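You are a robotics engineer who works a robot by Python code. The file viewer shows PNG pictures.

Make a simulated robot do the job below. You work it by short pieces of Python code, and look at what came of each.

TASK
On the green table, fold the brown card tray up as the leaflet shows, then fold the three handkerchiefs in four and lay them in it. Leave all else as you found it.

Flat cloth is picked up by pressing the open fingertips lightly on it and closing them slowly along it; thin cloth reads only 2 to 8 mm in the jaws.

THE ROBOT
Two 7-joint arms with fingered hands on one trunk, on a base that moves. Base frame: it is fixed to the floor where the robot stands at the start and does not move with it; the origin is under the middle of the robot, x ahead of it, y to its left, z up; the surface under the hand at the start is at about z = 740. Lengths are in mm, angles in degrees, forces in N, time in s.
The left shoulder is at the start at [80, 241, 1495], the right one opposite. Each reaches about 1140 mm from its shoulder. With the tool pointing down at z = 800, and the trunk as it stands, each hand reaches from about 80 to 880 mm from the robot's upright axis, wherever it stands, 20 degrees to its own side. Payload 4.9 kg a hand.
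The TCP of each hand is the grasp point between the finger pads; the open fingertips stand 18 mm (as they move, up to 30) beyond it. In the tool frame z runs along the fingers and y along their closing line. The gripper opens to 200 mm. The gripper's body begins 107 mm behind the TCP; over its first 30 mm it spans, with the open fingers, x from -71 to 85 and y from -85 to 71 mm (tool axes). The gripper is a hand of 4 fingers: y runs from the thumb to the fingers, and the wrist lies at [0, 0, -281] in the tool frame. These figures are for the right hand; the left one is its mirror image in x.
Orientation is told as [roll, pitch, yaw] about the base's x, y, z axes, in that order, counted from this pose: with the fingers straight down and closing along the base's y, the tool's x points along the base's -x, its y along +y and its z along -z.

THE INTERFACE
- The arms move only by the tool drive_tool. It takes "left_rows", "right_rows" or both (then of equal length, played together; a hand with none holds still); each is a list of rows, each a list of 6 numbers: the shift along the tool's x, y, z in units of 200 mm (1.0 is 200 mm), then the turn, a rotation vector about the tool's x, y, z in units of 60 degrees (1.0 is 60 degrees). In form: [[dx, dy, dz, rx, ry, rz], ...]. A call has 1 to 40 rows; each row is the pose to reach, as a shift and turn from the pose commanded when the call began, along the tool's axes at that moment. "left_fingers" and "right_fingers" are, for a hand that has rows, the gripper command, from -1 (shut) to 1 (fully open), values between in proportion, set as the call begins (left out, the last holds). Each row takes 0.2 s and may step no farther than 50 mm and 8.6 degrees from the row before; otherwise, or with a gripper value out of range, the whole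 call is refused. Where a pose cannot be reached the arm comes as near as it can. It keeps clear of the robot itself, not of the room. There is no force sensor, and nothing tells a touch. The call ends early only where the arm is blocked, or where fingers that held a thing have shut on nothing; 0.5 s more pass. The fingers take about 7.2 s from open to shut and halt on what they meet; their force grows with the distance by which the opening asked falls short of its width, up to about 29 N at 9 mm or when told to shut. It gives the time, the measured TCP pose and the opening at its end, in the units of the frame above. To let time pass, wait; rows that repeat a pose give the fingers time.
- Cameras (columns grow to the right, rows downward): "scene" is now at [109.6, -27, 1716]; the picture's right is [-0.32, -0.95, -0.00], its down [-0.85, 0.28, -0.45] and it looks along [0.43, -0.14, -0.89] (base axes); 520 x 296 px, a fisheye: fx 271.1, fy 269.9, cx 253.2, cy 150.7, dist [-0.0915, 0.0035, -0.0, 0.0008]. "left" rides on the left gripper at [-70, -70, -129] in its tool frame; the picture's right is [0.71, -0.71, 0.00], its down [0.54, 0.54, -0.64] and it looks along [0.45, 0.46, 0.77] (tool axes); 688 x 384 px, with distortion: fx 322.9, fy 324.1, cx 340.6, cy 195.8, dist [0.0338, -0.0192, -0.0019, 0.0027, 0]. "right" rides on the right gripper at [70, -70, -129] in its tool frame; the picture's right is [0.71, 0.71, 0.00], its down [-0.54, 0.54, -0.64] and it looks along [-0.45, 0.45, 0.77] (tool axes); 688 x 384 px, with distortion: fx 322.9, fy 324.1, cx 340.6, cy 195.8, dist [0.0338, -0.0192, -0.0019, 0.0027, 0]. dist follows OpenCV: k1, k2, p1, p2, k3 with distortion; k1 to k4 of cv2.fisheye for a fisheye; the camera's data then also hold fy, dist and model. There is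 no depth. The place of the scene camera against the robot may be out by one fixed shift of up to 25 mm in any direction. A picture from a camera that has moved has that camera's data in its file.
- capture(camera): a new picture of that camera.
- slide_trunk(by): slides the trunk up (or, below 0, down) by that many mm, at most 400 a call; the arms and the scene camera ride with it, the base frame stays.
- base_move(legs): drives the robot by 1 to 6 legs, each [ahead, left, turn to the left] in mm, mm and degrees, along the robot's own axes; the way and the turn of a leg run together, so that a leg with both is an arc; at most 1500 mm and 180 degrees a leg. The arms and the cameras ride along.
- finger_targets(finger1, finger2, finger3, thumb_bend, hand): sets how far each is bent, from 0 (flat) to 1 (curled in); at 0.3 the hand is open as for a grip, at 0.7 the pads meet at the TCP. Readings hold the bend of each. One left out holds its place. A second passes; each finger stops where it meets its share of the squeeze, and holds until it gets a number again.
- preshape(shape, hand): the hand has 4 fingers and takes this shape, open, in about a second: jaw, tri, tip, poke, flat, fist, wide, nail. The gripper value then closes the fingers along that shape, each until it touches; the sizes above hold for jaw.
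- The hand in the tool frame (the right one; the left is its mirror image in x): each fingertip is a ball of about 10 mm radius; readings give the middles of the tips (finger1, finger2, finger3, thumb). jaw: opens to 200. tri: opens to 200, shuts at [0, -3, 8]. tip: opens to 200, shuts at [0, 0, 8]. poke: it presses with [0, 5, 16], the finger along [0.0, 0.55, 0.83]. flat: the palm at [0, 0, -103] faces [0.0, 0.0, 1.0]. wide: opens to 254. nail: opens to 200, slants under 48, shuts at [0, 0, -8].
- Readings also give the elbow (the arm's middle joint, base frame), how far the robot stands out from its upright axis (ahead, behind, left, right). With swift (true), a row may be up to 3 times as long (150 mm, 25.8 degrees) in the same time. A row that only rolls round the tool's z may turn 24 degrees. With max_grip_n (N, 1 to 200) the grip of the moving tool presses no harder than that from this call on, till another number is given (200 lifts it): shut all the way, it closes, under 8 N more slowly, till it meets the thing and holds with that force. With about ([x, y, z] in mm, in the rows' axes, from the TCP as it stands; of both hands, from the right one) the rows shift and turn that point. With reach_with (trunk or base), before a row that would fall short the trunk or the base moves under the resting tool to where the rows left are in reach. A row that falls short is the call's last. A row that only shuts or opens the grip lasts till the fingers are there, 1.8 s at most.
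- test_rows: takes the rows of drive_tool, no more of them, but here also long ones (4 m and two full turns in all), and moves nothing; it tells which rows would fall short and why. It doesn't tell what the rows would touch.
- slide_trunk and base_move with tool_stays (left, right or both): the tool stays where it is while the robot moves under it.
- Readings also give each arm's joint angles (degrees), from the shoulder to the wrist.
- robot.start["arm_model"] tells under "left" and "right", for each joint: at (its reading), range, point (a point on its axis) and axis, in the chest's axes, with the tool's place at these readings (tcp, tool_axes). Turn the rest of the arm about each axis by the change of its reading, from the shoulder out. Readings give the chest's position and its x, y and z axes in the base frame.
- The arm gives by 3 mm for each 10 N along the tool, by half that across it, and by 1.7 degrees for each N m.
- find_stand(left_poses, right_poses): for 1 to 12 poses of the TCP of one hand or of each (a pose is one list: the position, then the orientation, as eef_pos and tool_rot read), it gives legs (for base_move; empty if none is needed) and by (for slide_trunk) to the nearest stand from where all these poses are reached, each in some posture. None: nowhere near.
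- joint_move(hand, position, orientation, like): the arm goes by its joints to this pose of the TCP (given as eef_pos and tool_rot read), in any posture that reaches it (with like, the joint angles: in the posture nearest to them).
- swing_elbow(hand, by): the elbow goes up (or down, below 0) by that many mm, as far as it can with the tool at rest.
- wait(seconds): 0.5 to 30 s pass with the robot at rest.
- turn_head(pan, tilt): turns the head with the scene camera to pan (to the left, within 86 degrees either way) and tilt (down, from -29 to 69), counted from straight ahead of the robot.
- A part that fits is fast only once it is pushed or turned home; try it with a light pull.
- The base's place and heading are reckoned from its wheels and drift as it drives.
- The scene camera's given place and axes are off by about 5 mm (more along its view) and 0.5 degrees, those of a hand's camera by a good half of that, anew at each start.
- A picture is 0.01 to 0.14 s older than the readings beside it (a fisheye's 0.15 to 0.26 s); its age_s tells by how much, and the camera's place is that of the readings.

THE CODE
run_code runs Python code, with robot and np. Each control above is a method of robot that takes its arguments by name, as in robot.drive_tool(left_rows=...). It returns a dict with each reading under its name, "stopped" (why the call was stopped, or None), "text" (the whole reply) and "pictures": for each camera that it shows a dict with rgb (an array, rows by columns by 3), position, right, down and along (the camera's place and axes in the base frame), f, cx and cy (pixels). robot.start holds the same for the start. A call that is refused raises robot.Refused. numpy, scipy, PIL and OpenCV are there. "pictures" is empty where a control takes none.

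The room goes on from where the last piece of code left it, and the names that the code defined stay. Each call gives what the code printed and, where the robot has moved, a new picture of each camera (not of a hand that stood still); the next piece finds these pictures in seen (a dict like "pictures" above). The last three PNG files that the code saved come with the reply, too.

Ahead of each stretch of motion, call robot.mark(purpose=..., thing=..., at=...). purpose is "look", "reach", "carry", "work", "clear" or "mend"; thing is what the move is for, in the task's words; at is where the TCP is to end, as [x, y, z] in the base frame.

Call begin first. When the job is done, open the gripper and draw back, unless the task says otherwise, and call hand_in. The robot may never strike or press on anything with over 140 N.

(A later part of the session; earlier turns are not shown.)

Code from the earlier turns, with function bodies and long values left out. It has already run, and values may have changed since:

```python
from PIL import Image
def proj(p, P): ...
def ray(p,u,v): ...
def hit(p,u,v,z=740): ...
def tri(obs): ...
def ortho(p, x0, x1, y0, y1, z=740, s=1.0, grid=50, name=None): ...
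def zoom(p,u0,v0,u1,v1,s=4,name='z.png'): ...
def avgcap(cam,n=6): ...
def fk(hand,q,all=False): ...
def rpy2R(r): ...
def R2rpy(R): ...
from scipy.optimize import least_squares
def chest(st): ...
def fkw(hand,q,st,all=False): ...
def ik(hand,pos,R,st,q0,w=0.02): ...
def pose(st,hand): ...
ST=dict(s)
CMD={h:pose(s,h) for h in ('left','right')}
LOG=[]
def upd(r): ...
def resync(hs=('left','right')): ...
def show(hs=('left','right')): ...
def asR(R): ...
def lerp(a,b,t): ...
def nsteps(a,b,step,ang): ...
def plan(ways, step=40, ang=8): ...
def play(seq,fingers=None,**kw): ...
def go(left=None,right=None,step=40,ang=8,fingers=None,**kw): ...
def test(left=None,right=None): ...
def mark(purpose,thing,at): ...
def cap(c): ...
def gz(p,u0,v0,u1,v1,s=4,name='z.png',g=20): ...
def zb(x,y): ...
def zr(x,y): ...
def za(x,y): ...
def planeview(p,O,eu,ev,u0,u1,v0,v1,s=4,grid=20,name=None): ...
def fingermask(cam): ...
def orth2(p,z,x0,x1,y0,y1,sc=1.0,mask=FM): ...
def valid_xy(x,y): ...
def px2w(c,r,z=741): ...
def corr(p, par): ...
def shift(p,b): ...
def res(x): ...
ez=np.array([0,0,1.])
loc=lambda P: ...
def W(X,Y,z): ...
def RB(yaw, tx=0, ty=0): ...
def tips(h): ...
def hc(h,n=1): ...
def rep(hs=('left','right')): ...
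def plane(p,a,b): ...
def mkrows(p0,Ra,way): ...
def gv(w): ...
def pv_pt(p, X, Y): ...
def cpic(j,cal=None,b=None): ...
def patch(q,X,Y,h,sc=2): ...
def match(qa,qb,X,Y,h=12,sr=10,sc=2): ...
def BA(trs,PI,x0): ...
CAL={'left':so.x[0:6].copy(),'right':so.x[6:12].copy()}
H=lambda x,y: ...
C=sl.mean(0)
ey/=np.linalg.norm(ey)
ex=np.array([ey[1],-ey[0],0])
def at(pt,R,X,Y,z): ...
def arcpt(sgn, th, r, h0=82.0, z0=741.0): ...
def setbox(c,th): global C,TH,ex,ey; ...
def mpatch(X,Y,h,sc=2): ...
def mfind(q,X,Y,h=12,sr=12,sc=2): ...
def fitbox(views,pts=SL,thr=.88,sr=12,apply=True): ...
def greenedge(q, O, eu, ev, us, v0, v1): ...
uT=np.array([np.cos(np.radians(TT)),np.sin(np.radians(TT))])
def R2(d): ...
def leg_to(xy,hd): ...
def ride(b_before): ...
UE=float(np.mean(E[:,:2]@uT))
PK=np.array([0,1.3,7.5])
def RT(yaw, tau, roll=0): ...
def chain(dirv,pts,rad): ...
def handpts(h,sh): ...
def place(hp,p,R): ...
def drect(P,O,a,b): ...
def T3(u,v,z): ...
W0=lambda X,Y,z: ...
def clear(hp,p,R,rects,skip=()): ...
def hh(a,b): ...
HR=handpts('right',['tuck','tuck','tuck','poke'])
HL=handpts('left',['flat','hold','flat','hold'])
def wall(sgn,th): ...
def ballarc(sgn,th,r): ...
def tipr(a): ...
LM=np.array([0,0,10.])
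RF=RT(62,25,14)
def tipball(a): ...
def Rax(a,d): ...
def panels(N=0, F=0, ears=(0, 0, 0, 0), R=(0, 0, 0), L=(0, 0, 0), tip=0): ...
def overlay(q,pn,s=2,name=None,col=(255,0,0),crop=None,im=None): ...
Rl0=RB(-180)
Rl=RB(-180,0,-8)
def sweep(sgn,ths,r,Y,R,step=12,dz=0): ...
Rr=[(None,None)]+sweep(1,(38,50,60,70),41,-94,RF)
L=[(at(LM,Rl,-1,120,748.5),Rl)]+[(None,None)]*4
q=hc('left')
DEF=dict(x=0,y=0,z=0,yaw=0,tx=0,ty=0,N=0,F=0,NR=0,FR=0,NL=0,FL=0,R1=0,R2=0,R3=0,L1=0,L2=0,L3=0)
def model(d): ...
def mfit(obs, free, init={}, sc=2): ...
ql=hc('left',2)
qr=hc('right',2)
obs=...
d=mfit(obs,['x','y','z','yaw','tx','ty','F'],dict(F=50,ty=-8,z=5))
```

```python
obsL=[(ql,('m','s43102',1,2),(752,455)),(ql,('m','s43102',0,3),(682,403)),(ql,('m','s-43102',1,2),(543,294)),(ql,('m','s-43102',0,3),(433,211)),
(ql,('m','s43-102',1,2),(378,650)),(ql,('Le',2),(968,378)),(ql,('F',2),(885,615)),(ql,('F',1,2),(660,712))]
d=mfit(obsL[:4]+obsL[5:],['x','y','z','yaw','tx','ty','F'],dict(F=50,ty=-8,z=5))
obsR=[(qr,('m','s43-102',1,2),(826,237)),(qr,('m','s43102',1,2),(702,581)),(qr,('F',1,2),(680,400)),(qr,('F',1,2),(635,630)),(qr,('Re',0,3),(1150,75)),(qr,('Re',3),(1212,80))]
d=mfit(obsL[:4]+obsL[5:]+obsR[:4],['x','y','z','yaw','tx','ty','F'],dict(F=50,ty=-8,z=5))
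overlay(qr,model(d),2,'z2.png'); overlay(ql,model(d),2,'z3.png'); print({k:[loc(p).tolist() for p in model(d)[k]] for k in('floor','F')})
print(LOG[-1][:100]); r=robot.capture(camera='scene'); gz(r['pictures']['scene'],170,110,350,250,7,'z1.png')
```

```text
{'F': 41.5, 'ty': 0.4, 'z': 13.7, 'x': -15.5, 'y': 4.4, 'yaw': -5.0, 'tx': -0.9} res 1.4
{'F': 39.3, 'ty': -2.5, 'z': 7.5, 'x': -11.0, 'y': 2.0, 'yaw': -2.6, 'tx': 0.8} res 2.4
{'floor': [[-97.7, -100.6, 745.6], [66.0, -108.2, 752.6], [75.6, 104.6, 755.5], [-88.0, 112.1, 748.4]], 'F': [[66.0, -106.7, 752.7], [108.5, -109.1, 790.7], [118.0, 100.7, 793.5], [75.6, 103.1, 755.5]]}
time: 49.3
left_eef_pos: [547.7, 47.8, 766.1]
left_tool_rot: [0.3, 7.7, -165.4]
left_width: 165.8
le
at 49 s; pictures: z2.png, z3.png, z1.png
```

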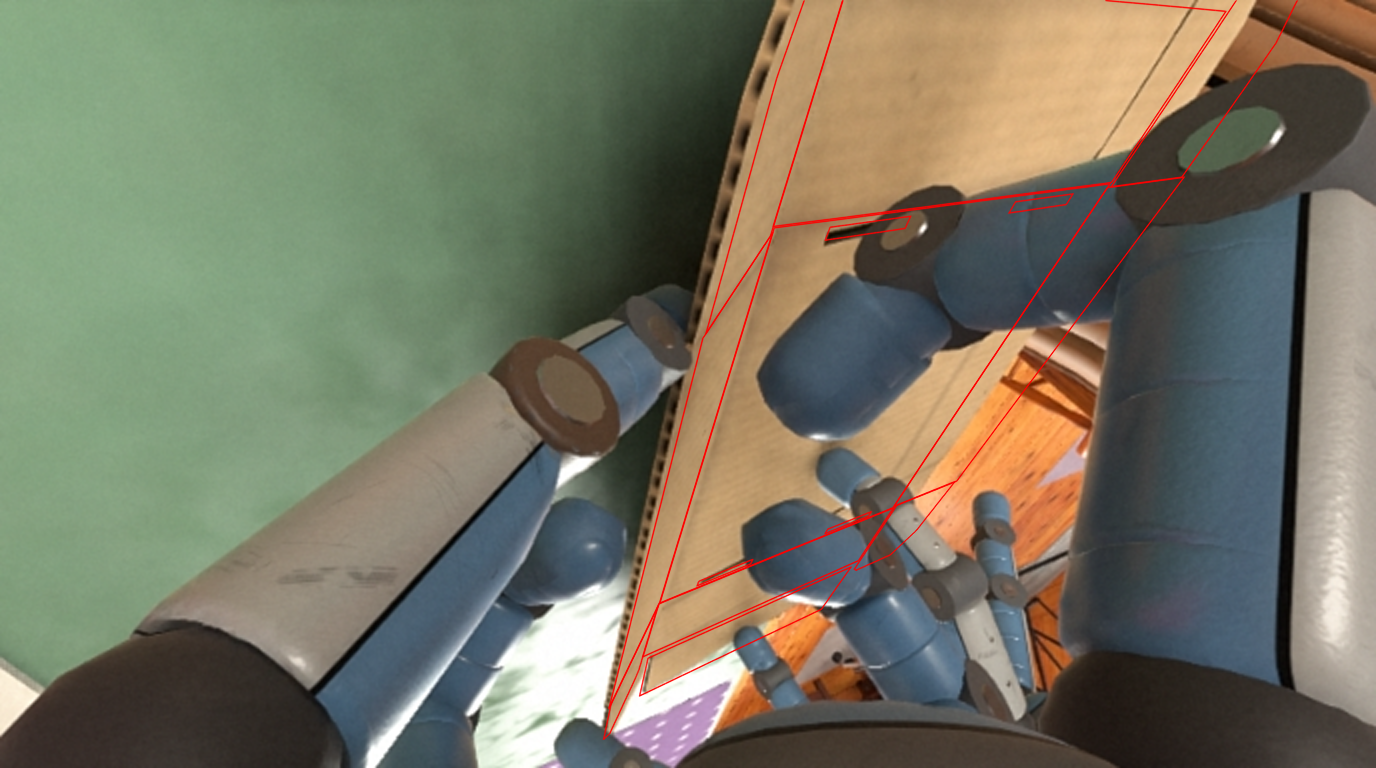

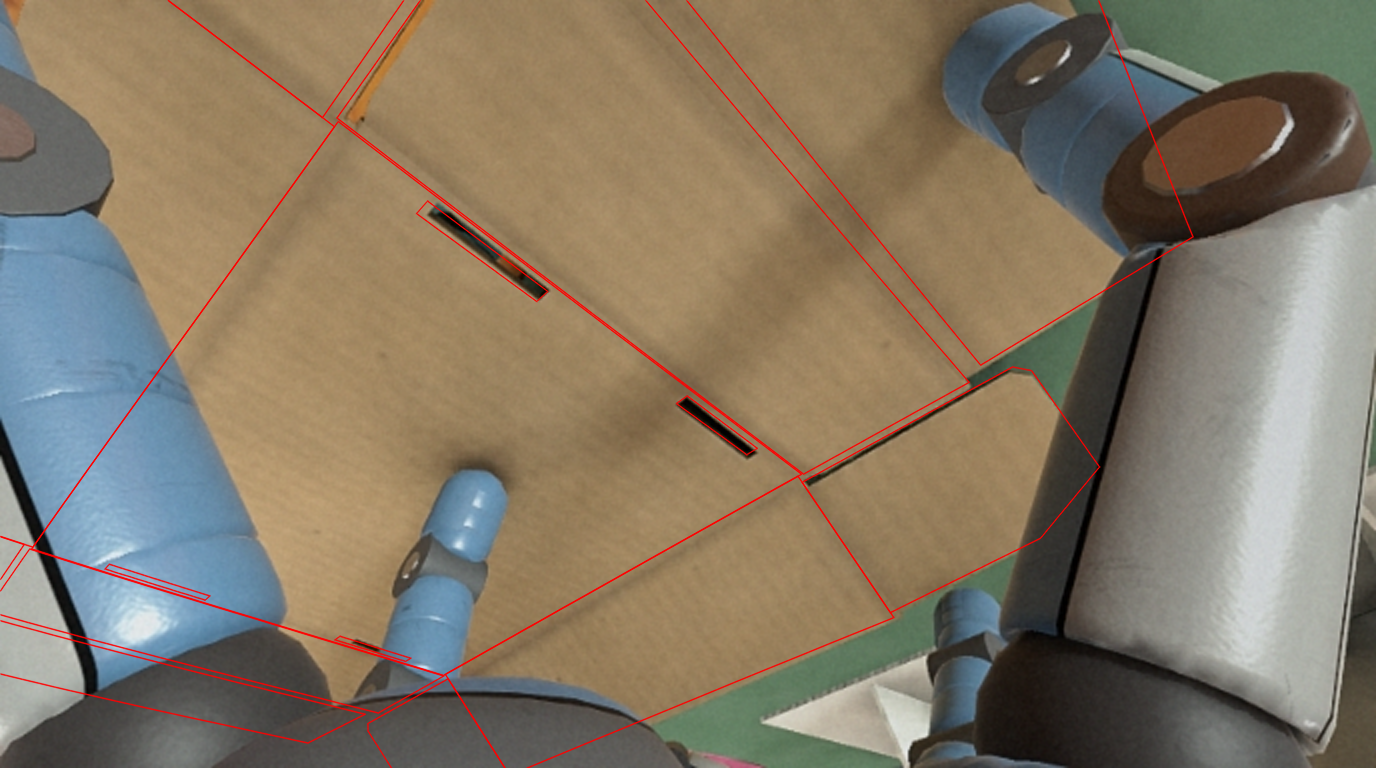

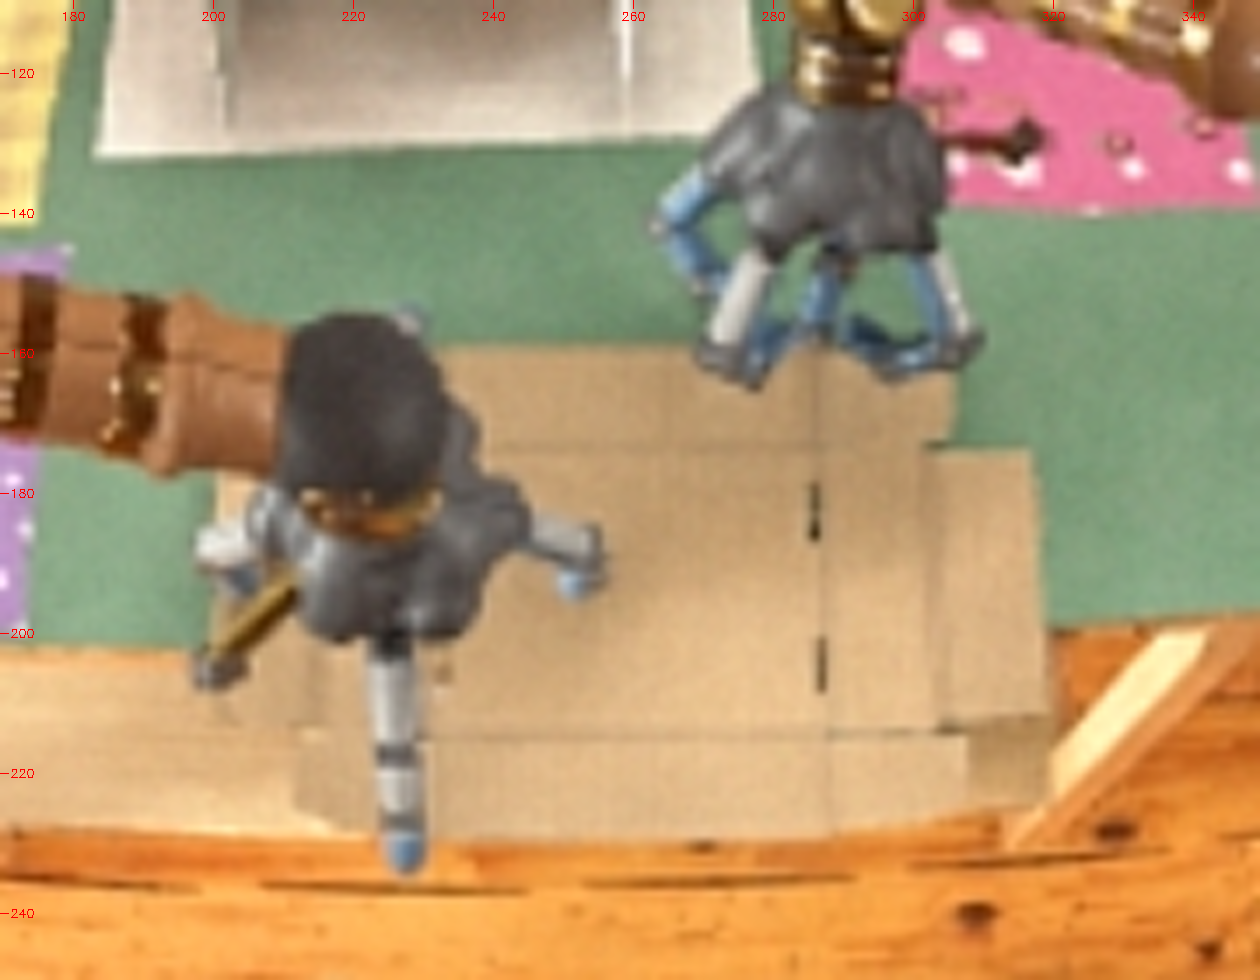

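```python
d=mfit(obsL[:4],['x','y','yaw'],dict(F=50,ty=-7.7,z=4.2))
d=mfit(obsL[:4]+obsL[5:],['x','y','yaw','F'],dict(F=50,ty=-7.7,z=4.2))
d=mfit(obsL[:4]+obsL[5:],['x','y','yaw','F','tx'],dict(F=50,ty=-7.7,z=4.2))
d2=mfit(obsR[:4],['x','y','yaw','F'],dict(F=50,ty=-7.7,z=4.2))
overlay(qr,model(d2),2,'z2.png'); overlay(ql,model(d),2,'z3.png');
print(ql['position'],loc(ql['position']),CAL)
```

```text
{'F': 50.0, 'ty': -7.7, 'z': 4.2, 'x': -4.8, 'y': -1.4, 'yaw': -0.8} res 1.1
{'F': 24.7, 'ty': -7.7, 'z': 4.2, 'x': -6.6, 'y': -1.2, 'yaw': -1.4} res 4.9
{'F': 25.4, 'ty': -7.7, 'z': 4.2, 'x': -6.2, 'y': -1.6, 'yaw': -1.4, 'tx': -0.4} res 4.9
{'F': 33.3, 'ty': -7.7, 'z': 4.2, 'x': -9.7, 'y': -1.6, 'yaw': -0.8} res 0.9
[446.91835344  96.41649078 885.9436839 ] [-87.4 192.2 885.9] {'left': array([ 0.18131881,  0.29185997,  0.02831459,  1.85135409,  1.25227455, -1.41306013]), 'right': array([-0.17467366,  0.01998217, -0.00124712,  1.6208923 , -0.20086943,  5.0906337 ])}
at 49 s; pictures: z2.png, z3.png
```

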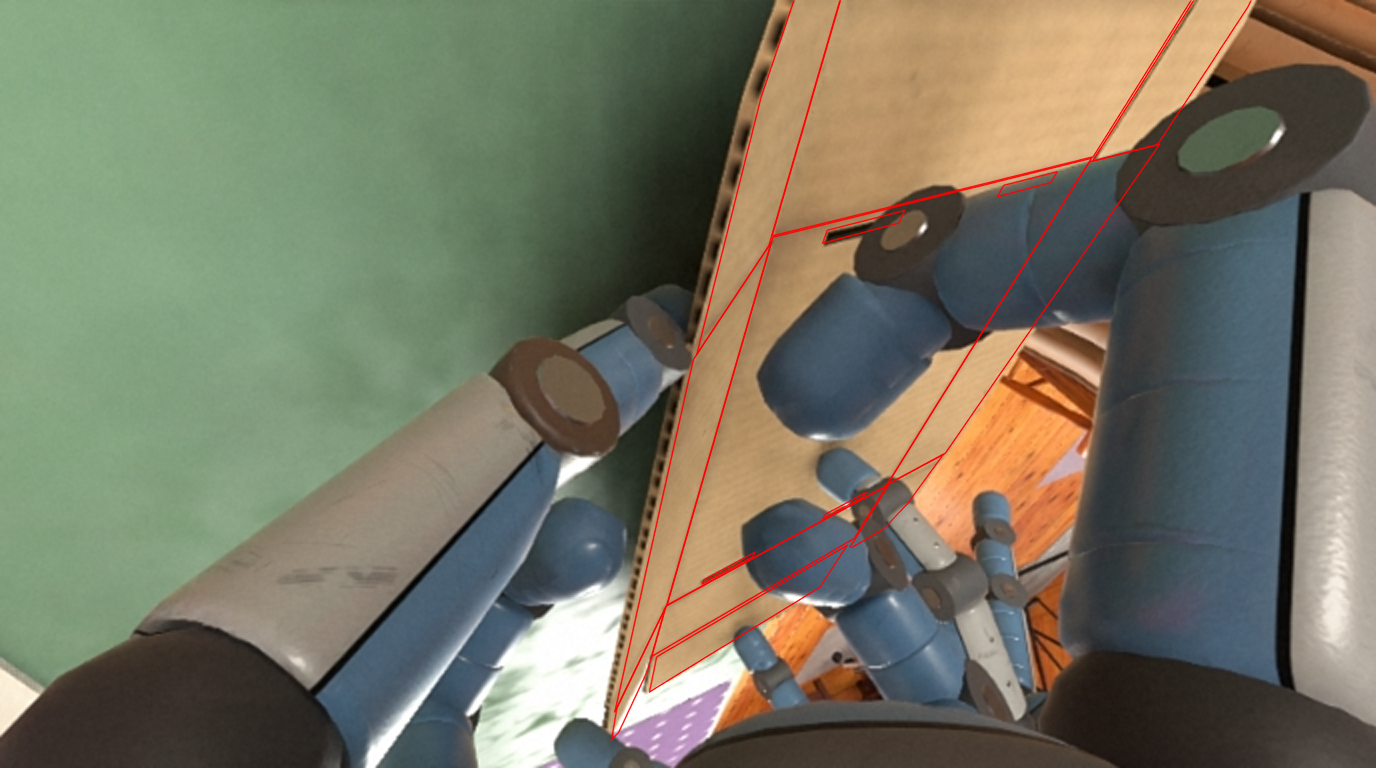

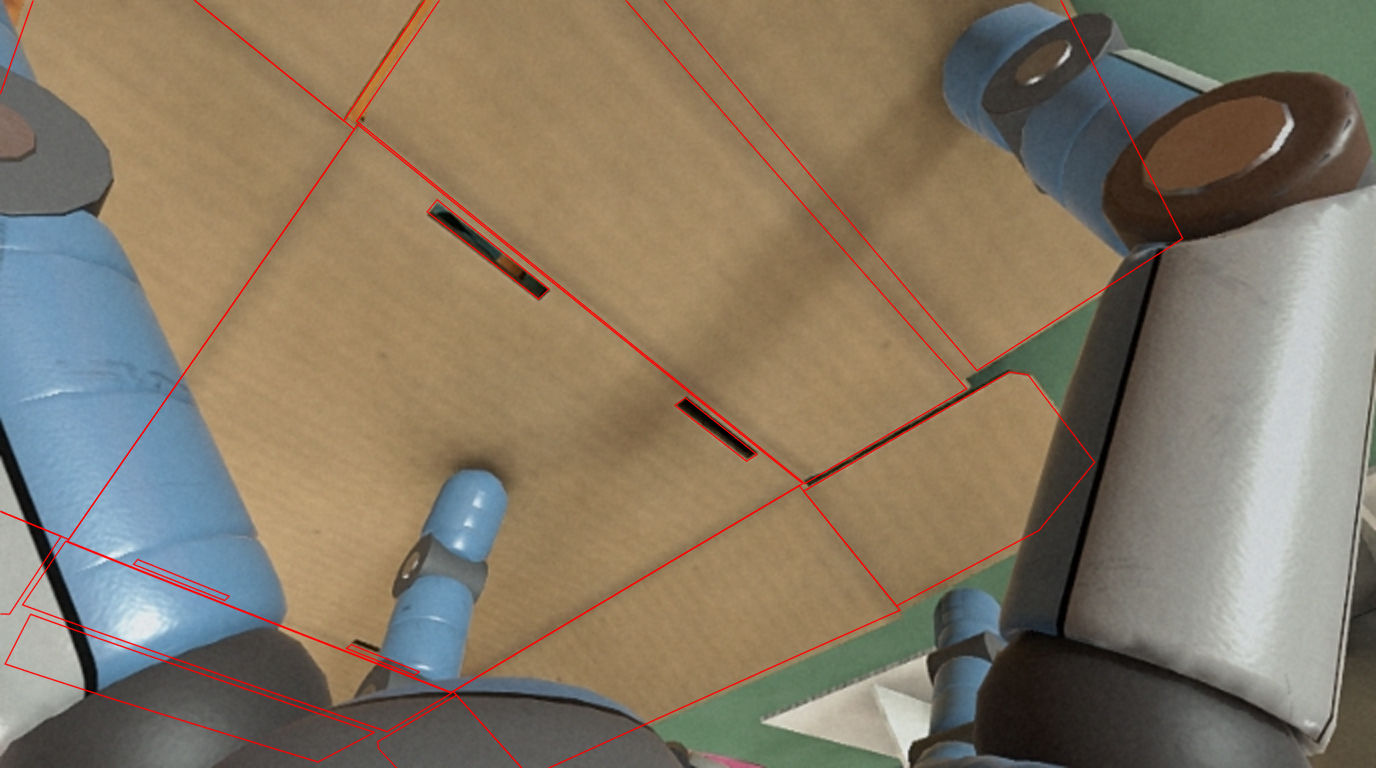

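```python
L=[(at(LM,Rl,35,118,748),Rl,6)]
mark('work','brown card tray, far long wall',L[-1][0])
go(left=L); rep()
ql=hc('left',2); qr=hc('right',2)
overlay(qr,model(dict(F=70)),2,'z2.png'); overlay(ql,model(dict(F=70)),2,'z3.png');
```

```text
OFF left 7.4 time: 51.2
left_eef_pos: [579.7, 53.7, 764.0]
left_tool_rot: [1.4, 7.3, -165.3]
left_width: 166.3
left_shape: fingers
left_bend: [0.0, 0.37, 0.0, 0.37]
left_fingertips: [[-153.0, 0.1, -20.0], [-8.3, 92.9, 9.6], [140.4, 0.1, -10.4], [1.0, -92.9, 8.6]]
left_joint angles: [38.7, 59.1, -128.9, 102.3, 39
left tcp [ 29.7 116.4 764. ] cmd [ 33.6 118.  757.9] rot [1.4, 7.3, -165.3] w 166.3 bend [0.0, 0.37, 0.0, 0.37] 
   tool tips [[-153.0, 0.1, -20.0], [-8.3, 92.9, 9.6], [140.4, 0.1, -10.4], [1.0, -92.9, 8.6]] 
   box tips [[-124.6, 117.8, 764.4], [21.8, 23.4, 755.7], [167.7, 115.7, 792.2], [32.7, 209.1, 753.3]] 
   q [38.7, 59.1, -128.9, 102.3, 39.0, -63.6, -0.7] elb [394.0, 385.0, 1242.0]
right tcp [110.1 -96.6 782.5] cmd [110.6 -95.4 782.9] rot [24.1, 11.9, 69.6] w 0.0 bend [0.75, 0.75, 0.75, 0.8] 
   tool tips [[33.7, -0.3, -38.0], [-0.1, 33.5, -38.6], [-33.9, -0.3, -38.3], [0.2, -0.1, 7.3]] 
   box tips [[107.9, -126.8, 823.3], [103.9, -79.7, 830.3], [146.5, -73.0, 809.6], [106.8, -96.2, 776.0]] 
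   q [29.2, 52.8, -99.6, 62.8, 79.6, -84.1, -105.7] elb [602.0, -413.0, 1218.0]
at 51 s; pictures: scene, left, z2.png, z3.png
```

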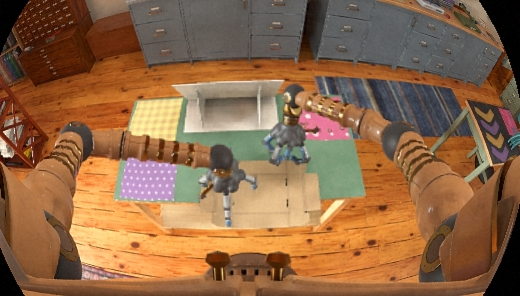

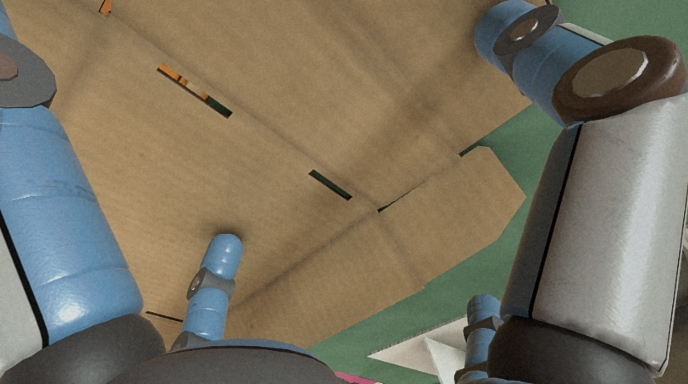

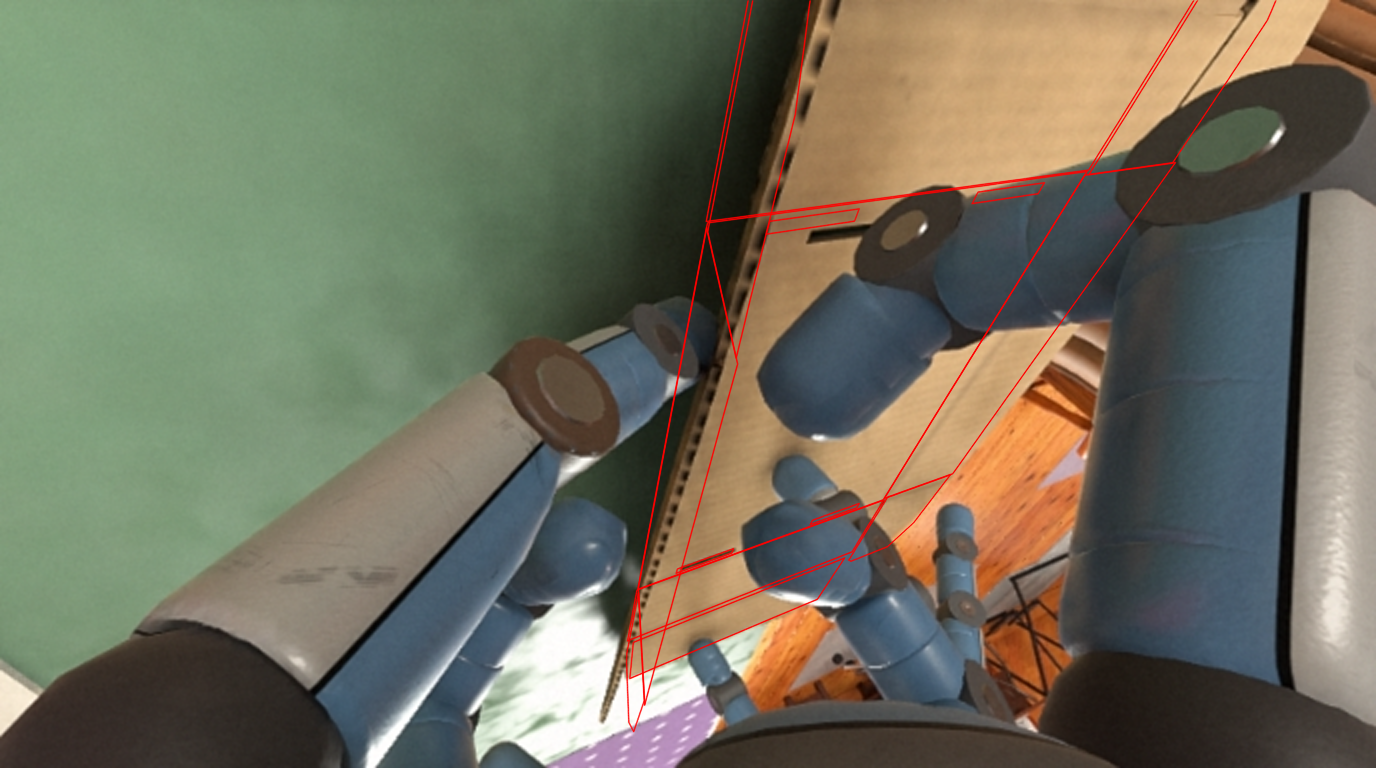

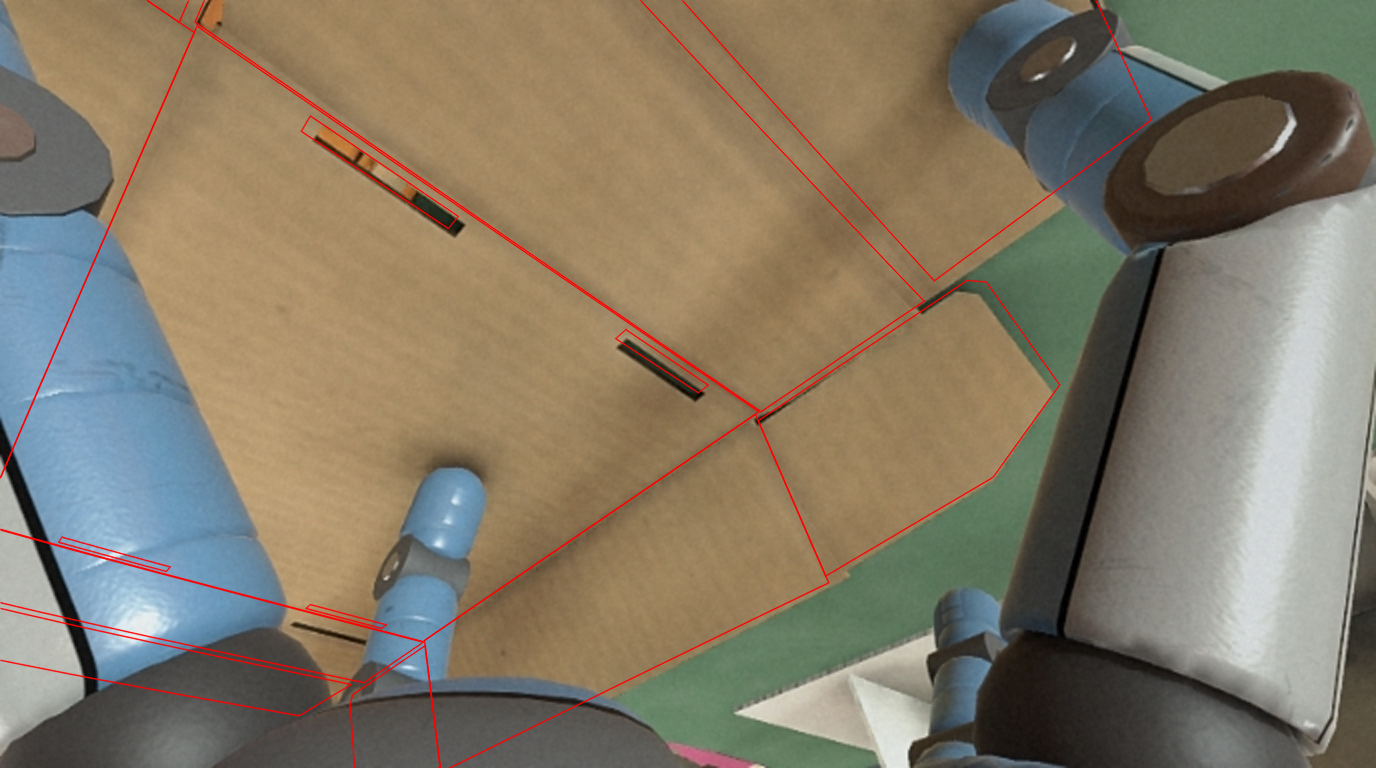

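```python
Rr=sweep(1,(82,95,108,120),41,-94,RF,10)
L=[(at(LM,Rl,28,118,748),Rl)]+[(None,None)]*3
mark('work','brown card tray, far long wall',Rr[-1][0])
go(left=L,right=Rr); rep()
ql=hc('left',2); qr=hc('right',2)
a=overlay(qr,model(dict(F=120)),1); b=overlay(ql,model(dict(F=120)),1); Image.fromarray(np.hstack([b,a])).save('z1.png')
go(right=sweep(1,(100,80,62),41,-94,RF,18)); rep(['right'])
ql=hc('left',2); qr=hc('right',2)
overlay(qr,model(dict(F=85)),2,'z2.png'); overlay(ql,model(dict(F=85)),2,'z3.png');
```

```text
OFF left 4.2 time: 52.5
left_eef_pos: [576.1, 54.0, 762.1]
left_tool_rot: [0.3, 7.9, -165.5]
left_width: 166.0
left_shape: fingers
left_bend: [0.0, 0.37, 0.0, 0.37]
left_fingertips: [[-153.0, 0.1, -20.0], [-4.2, 93.0, 8.8], [140.4, 0.1, -10.4], [0.0, -92.4, 9.3]]
left_joint angles: [38.3, 58.7, -129.3, 102.6, 37
left tcp [ 26.3 117.6 762.1] cmd [ 26.6 118.  757.9] rot [0.3, 7.9, -165.5] w 166.0 bend [0.0, 0.37, 0.0, 0.37] 
   tool tips [[-153.0, 0.1, -20.0], [-4.2, 93.0, 8.8], [140.4, 0.1, -10.4], [0.0, -92.4, 9.3]] 
   box tips [[-128.0, 119.2, 760.9], [22.4, 24.6, 753.3], [164.0, 116.2, 791.7], [28.6, 210.0, 752.4]] 
   q [38.3, 58.7, -129.3, 102.6, 37.7, -65.0, 0.4] elb [395.1, 382.0, 1239.0]
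right tcp [ 74.5 -96.5 789.9] cmd [ 75.3 -95.4 789.2] rot [24.2, 11.9, 69.7] w 0.0 bend [0.75, 0.75, 0.75, 0.81] 
   tool tips [[33.7, -0.3, -38.0], [-0.1, 33.5, -38.6], [-33.9, -0.3, -38.3], [0.3, 3.8, 6.1]] 
   box tips [[72.4, -126.7, 830.6], [68.4, -79.6, 837.8], [110.9, -72.8, 817.0], [69.0, -93.9, 786.0]] 
   q [34.9, 52.4, -103.2, 72.1, 78.0, -84.4, -100.7] elb [591.0, -447.0, 1214.0]
right tcp [113.5 -95.3 780.3] cmd [115.2 -95.4 779.2] rot [24.4, 12.0, 69.8] w 0.0 bend [0.75, 0.75, 0.75, 0.81] 
   tool tips [[33.7, -0.3, -38.0], [-0.1, 33.5, -38.6], [-33.9, -0.3, -38.3], [-0.1, 0.1, 8.2]] 
   box tips [[111.7, -125.6, 821.0], [107.6, -78.5, 828.2], [150.0, -71.6, 807.2], [109.9, -94.4, 773.0]] 
   q [28.2, 52.7, -98.9, 61.2, 79.9, -84.3, -106.6] elb [603.0, -407.0, 1218.0]
at 54 s; pictures: scene, right, left, z1.png, z2.png, z3.png
```

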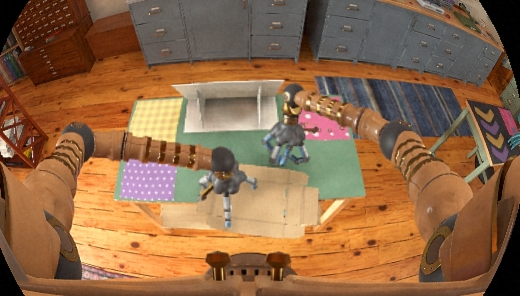

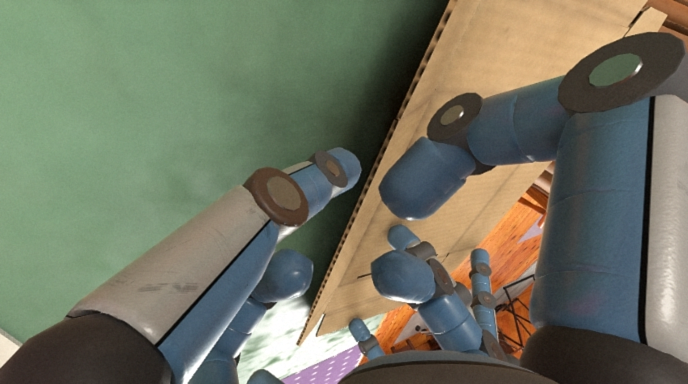

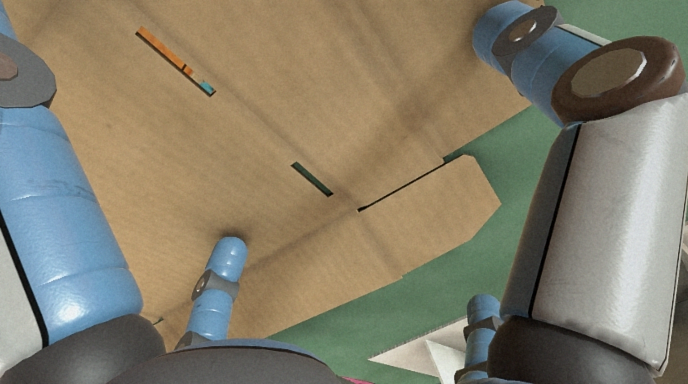

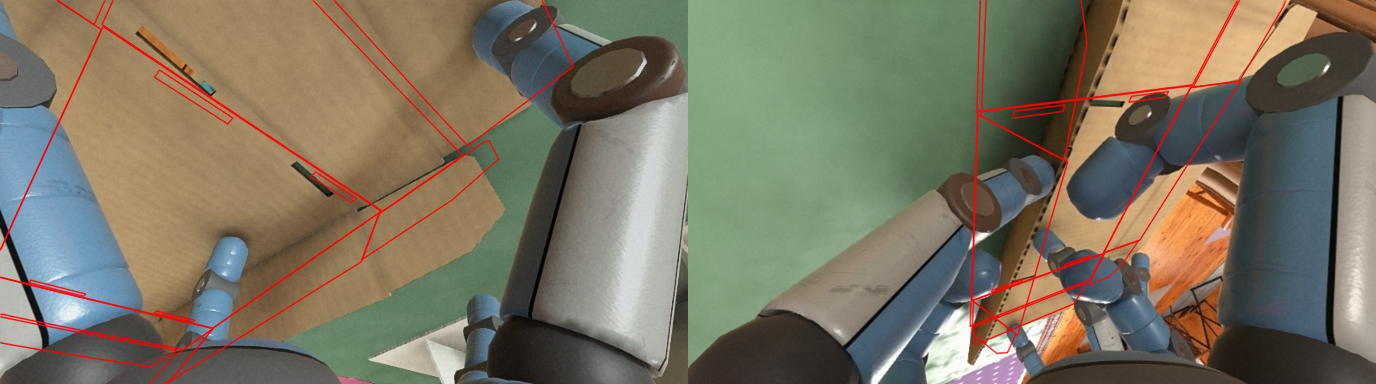

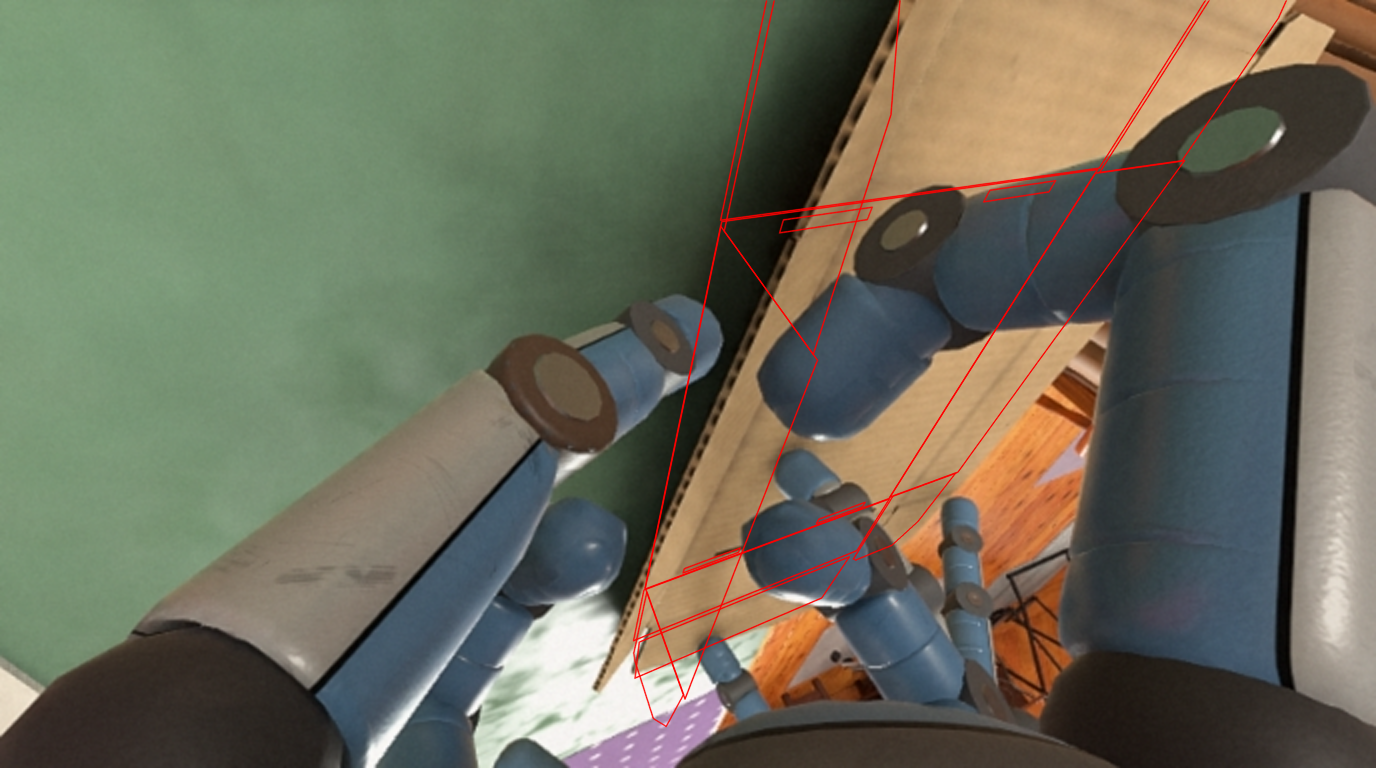

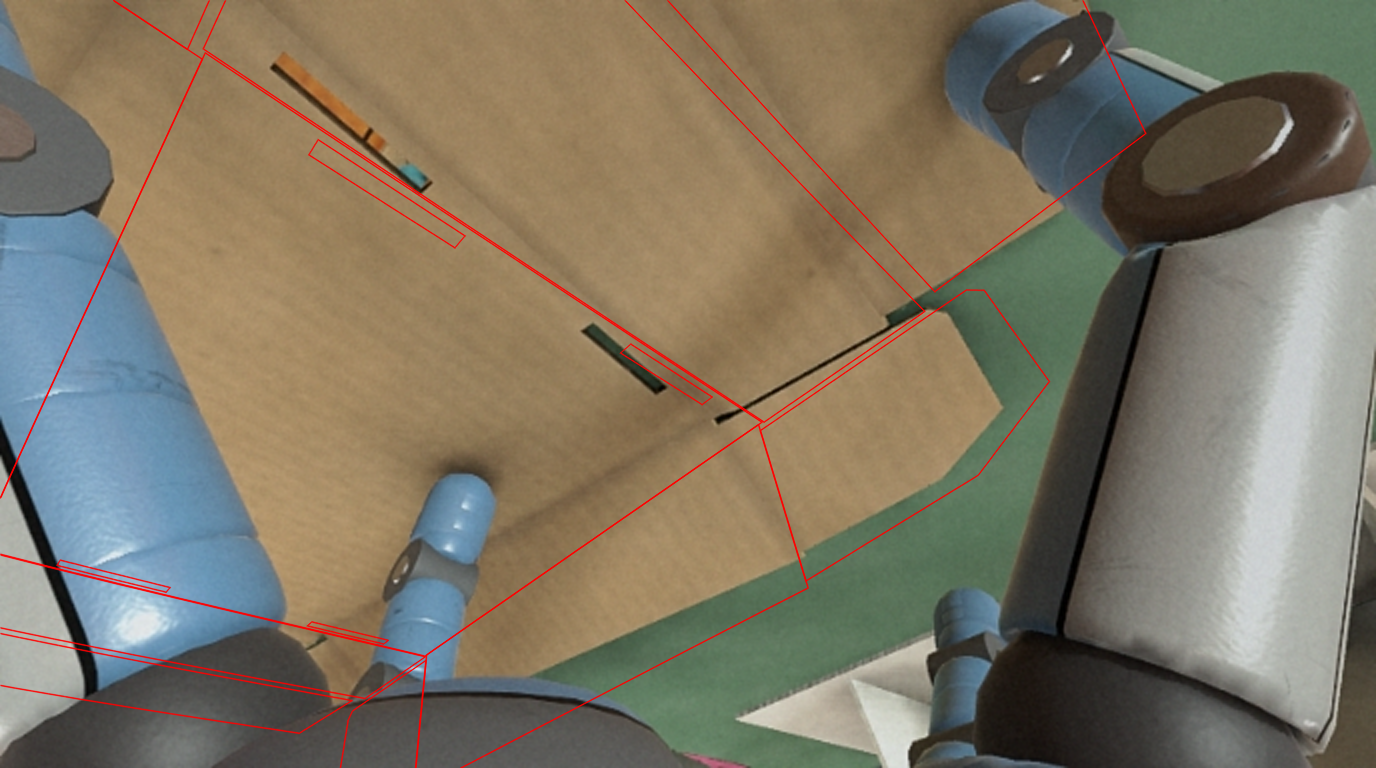

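```python
obsL=[(ql,('m','s43102',1,2),(662,390)),(ql,('m','s43102',0,3),(587,327)),(ql,('m','s-43102',1,2),(427,186)),(ql,('m','s-43102',0,3),(277,60)),
(ql,('Le',2),(886,319)),(ql,('F',2),(806,556)),(ql,('F',1,2),(545,672)),(ql,('FL',3),(1003,408))]
d=mfit(obsL[:5],['x','y','yaw'],dict(F=40))
d=mfit(obsL,['F'],d)
d2=mfit([(qr,('F',1,2),(760,290)),(qr,('F',1,2),(680,490))],['F'],d)
overlay(qr,model(d2),2,'z2.png'); overlay(ql,model(d),2,'z3.png');
Cq=C+d['x']*ex+d['y']*ey; print('CoM inside edge',Cq[:2]@uT-UE)
```

```text
{'F': 40.0, 'x': -27.8, 'y': 4.3, 'yaw': -8.3} res 1.2
{'F': 31.4, 'x': -27.8, 'y': 4.3, 'yaw': -8.3} res 1.2
{'F': 33.5, 'x': -27.8, 'y': 4.3, 'yaw': -8.3} res 0.6
CoM inside edge 8.068839163026098
at 54 s; pictures: z2.png, z3.png
```

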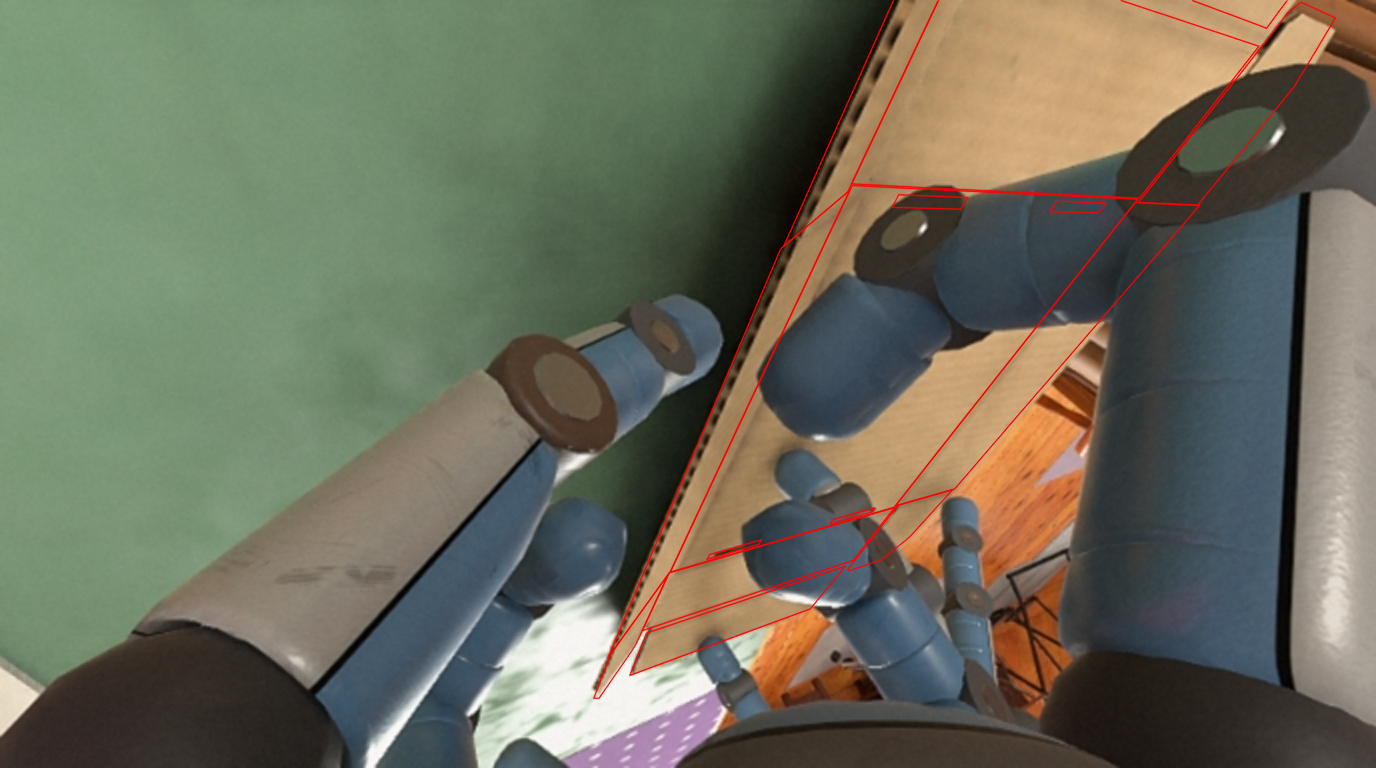

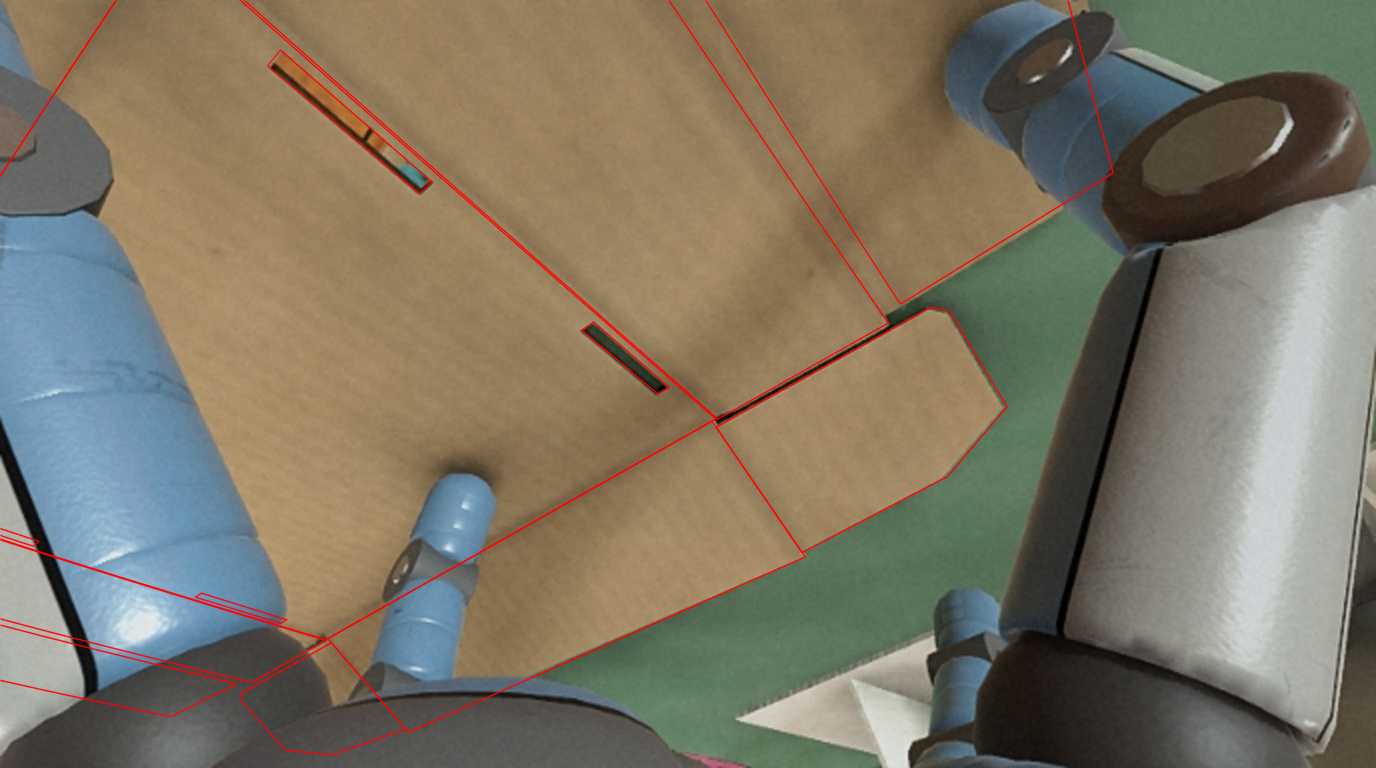

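```python
RN=RT(-62,25,-14)
for Y in(-50,-65,-80):
    X,z=ballarc(-1,138,43)
    print(Y,hh(place(HR,at(PK,RN,X,Y,z),RN),place(HL,W(0,108,762),RB(-180))),hh(place(HR,at(PK,RF,-X,Y,z),RF),place(HL,W(0,108,762),RB(-180))),
      min(clear(HR,at(PK,RN,ballarc(-1,t,43)[0],Y,ballarc(-1,t,43)[1]),RN,[wall(-1,t)],['th']) for t in range(0,140,10)))
Rm=RT(0,20,0)
Rr=[(at(PK,RF,112,-130,800),RF),(at(PK,Rm,-40,-175,815),Rm),(at(PK,RN,-200,-90,785),RN),(at(PK,RN,-200,-80,741),RN,20)]
seq=plan({'right':Rr},35,8.4)
print(min(hh(place(HR,p,R),place(HL,*pose(ST,'left'))) for p,R in seq['right']))
test(right=Rr+[(at(PK,RN,-125,-65,728),RN),(at(PK,RN,-60,-65,780),RN)])
```

```text
-50 (np.float64(26.5), np.str_('f2'), np.str_('f2')) (np.float64(26.5), np.str_('f2'), np.str_('f2')) (np.float64(17.4), np.str_('f3'))
-65 (np.float64(38.6), np.str_('f2'), np.str_('f2')) (np.float64(38.6), np.str_('f2'), np.str_('f2')) (np.float64(17.4), np.str_('f3'))
-80 (np.float64(51.1), np.str_('f2'), np.str_('f2')) (np.float64(51.1), np.str_('f2'), np.str_('f2')) (np.float64(17.4), np.str_('f3'))
(np.float64(103.4), np.str_('f2'), np.str_('f2'))
right hand would fall short: row 3, 4, 5, 6 (row 3: joint 3 at its end (1 is at the shoulder); short by 109.0 mm and 32.0 degrees; another posture of the arm reaches the last pose; with reach_with the robot looks for a place from which the rows are in reach)
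right fingertips at the last pose, as now bent (base frame): [[495.0, -134.0, 814.0], [537.0, -130.0, 835.0], [546.0, -176.0, 828.0], [539.0, -146.0, 780.0]]
at 54 s; pictures: scene
```

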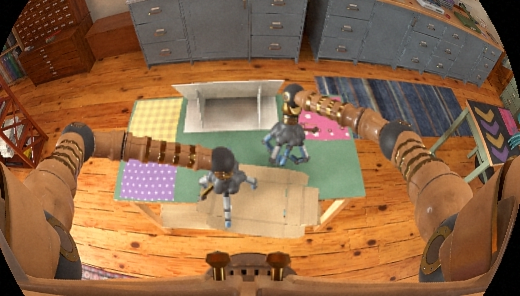

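```python
out=[]
for yaw in(-30,-40,-50,-60,-75):
 for tau in(10,15,20,25,30,35):
  for roll in(0,-10,-20,-30):
    R=RT(yaw,tau,roll); dth=R@np.array([0,.55,.835]); sl=np.degrees(np.arctan2(-dth[2],dth@ex))
    if sl>42: continue
    wx=loc(at(PK,R,-125,-60,735)-281*R[:,2])
    c=min(clear(HR,at(PK,R,ballarc(-1,t,46)[0],-60,ballarc(-1,t,46)[1]),R,[wall(-1,t)],['th'])[0] for t in range(0,140,10))
    if c<5: continue
    out.append((wx[0],yaw,tau,roll,round(sl),wx.tolist(),c))
out.sort(key=lambda x:-x[0])
for o in out[:12]: print(o)
def reach(h,ways):
    t=robot.test_rows(**{h+'_rows':mkrows(*CMD[h],[(np.array(x[0],float),asR(x[1])) for x in ways])})['text']; return t.split('\n')[0][:230]
for o in out[:12:2]:
    R=RT(*o[1:4]); print(o[1:4],reach('right',Rr[:2]+[(at(PK,R,-200,-80,785),R),(at(PK,R,-200,-80,741),R),(at(PK,R,-125,-60,728),R),(at(PK,R,-60,-60,780),R)]))
```

```text
(np.float64(-208.3), -30, 35, 0, 38, [-208.3, -204.2, 970.6], np.float64(6.8))
(np.float64(-211.5), -60, 20, 0, 41, [-211.5, -109.9, 1005.7], np.float64(11.2))
(np.float64(-218.4), -40, 30, 0, 38, [-218.4, -171.4, 984.2], np.float64(8.6))
(np.float64(-219.3), -50, 25, 0, 39, [-219.3, -139.1, 995.9], np.float64(10.1))
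(np.float64(-221.5), -75, 20, 0, 38, [-221.5, -85.9, 1005.7], np.float64(6.9))
(np.float64(-226.4), -60, 20, -10, 41, [-226.4, -87.0, 1003.7], np.float64(19.3))
(np.float64(-230.0), -75, 20, -10, 38, [-230.0, -59.8, 1003.7], np.float64(15.3))
(np.float64(-231.6), -60, 25, 0, 35, [-231.6, -121.6, 995.9], np.float64(8.9))
(np.float64(-232.1), -40, 35, 0, 32, [-232.1, -187.6, 970.6], np.float64(6.8))
(np.float64(-232.4), -30, 35, -10, 38, [-232.4, -191.3, 968.4], np.float64(15.9))
(np.float64(-236.4), -50, 30, 0, 33, [-236.4, -153.4, 984.2], np.float64(8.6))
(np.float64(-237.9), -50, 25, -10, 39, [-237.9, -119.0, 993.9], np.float64(18.5))
(-30, 35, 0) right hand would fall short: row 3, 4, 5, 6 (row 3: joint 3 at its end (1 is at the shoulder); short by 86.0 mm and 15.0 degrees; another posture of the arm reaches the last pose; with reach_with the robot looks for a place from w
(-40, 30, 0) right hand would fall short: row 3, 4, 5, 6 (row 3: joint 3 at its end (1 is at the shoulder); short by 93.0 mm and 20.0 degrees; another posture of the arm reaches the last pose; with reach_with the robot looks for a place from w
(-75, 20, 0) right hand would fall short: row 3, 4, 5, 6 (row 3: joint 3 at its end (1 is at the shoulder); short by 103.0 mm and 40.0 degrees; another posture of the arm reaches the last pose; with reach_with the robot looks for a place from 
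(-75, 20, -10) right hand would fall short: row 3, 4 (row 3: the arm would meet the robot's body; short by 27.0 mm and 10.0 degrees; another posture of the arm reaches the last pose; with reach_with the robot looks for a place from which the row
(-40, 35, 0) right hand would fall short: row 3, 4, 5, 6 (row 3: joint 3 at its end (1 is at the shoulder); short by 96.0 mm and 21.0 degrees; another posture of the arm reaches the last pose; with reach_with the robot looks for a place from w
(-50, 30, 0) right hand would fall short: row 3, 4, 5, 6 (row 3: joint 3 at its end (1 is at the shoulder); short by 101.0 mm and 27.0 degrees; another posture of the arm reaches the last pose; with reach_with the robot looks for a place from
at 54 s; pictures: scene
```

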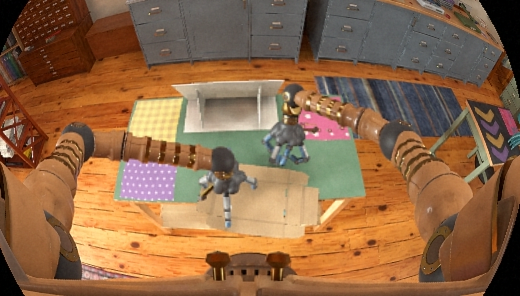

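```python
Rp=RT(-45,0,0)
base=[(at(PK,RF,112,-130,800),RF),(at(PK,RT(0,10),-30,-190,805),RT(0,10)),(at(PK,Rp,-150,-198,775),Rp),(at(PK,Rp,-150,-198,741),Rp),(at(PK,Rp,-86,-214,741),Rp)]
for o in((-90,0,0),(-90,8,0),(-90,14,0),(-75,10,0),(-75,15,0),(-60,15,0),(-60,20,0),(-45,22,0)):
    R=RT(*o); dth=R@np.array([0,.55,.835]); sl=np.degrees(np.arctan2(-dth[2],dth@ex))
    print(o,round(sl),reach('right',base+[(at(PK,R,-155,-120,770),R),(at(PK,R,-158,-60,745),R),(at(PK,R,-142,-60,722),R),(at(PK,R,-60,-60,780),R)]))
```

```text
(-90, 0, 0) 57 every row is in reach
(-90, 8, 0) 49 every row is in reach
(-90, 14, 0) 43 every row is in reach
(-75, 10, 0) 48 every row is in reach
(-75, 15, 0) 43 every row is in reach
(-60, 15, 0) 46 every row is in reach
(-60, 20, 0) 41 every row is in reach
(-45, 22, 0) 44 every row is in reach
at 54 s; pictures: scene
```

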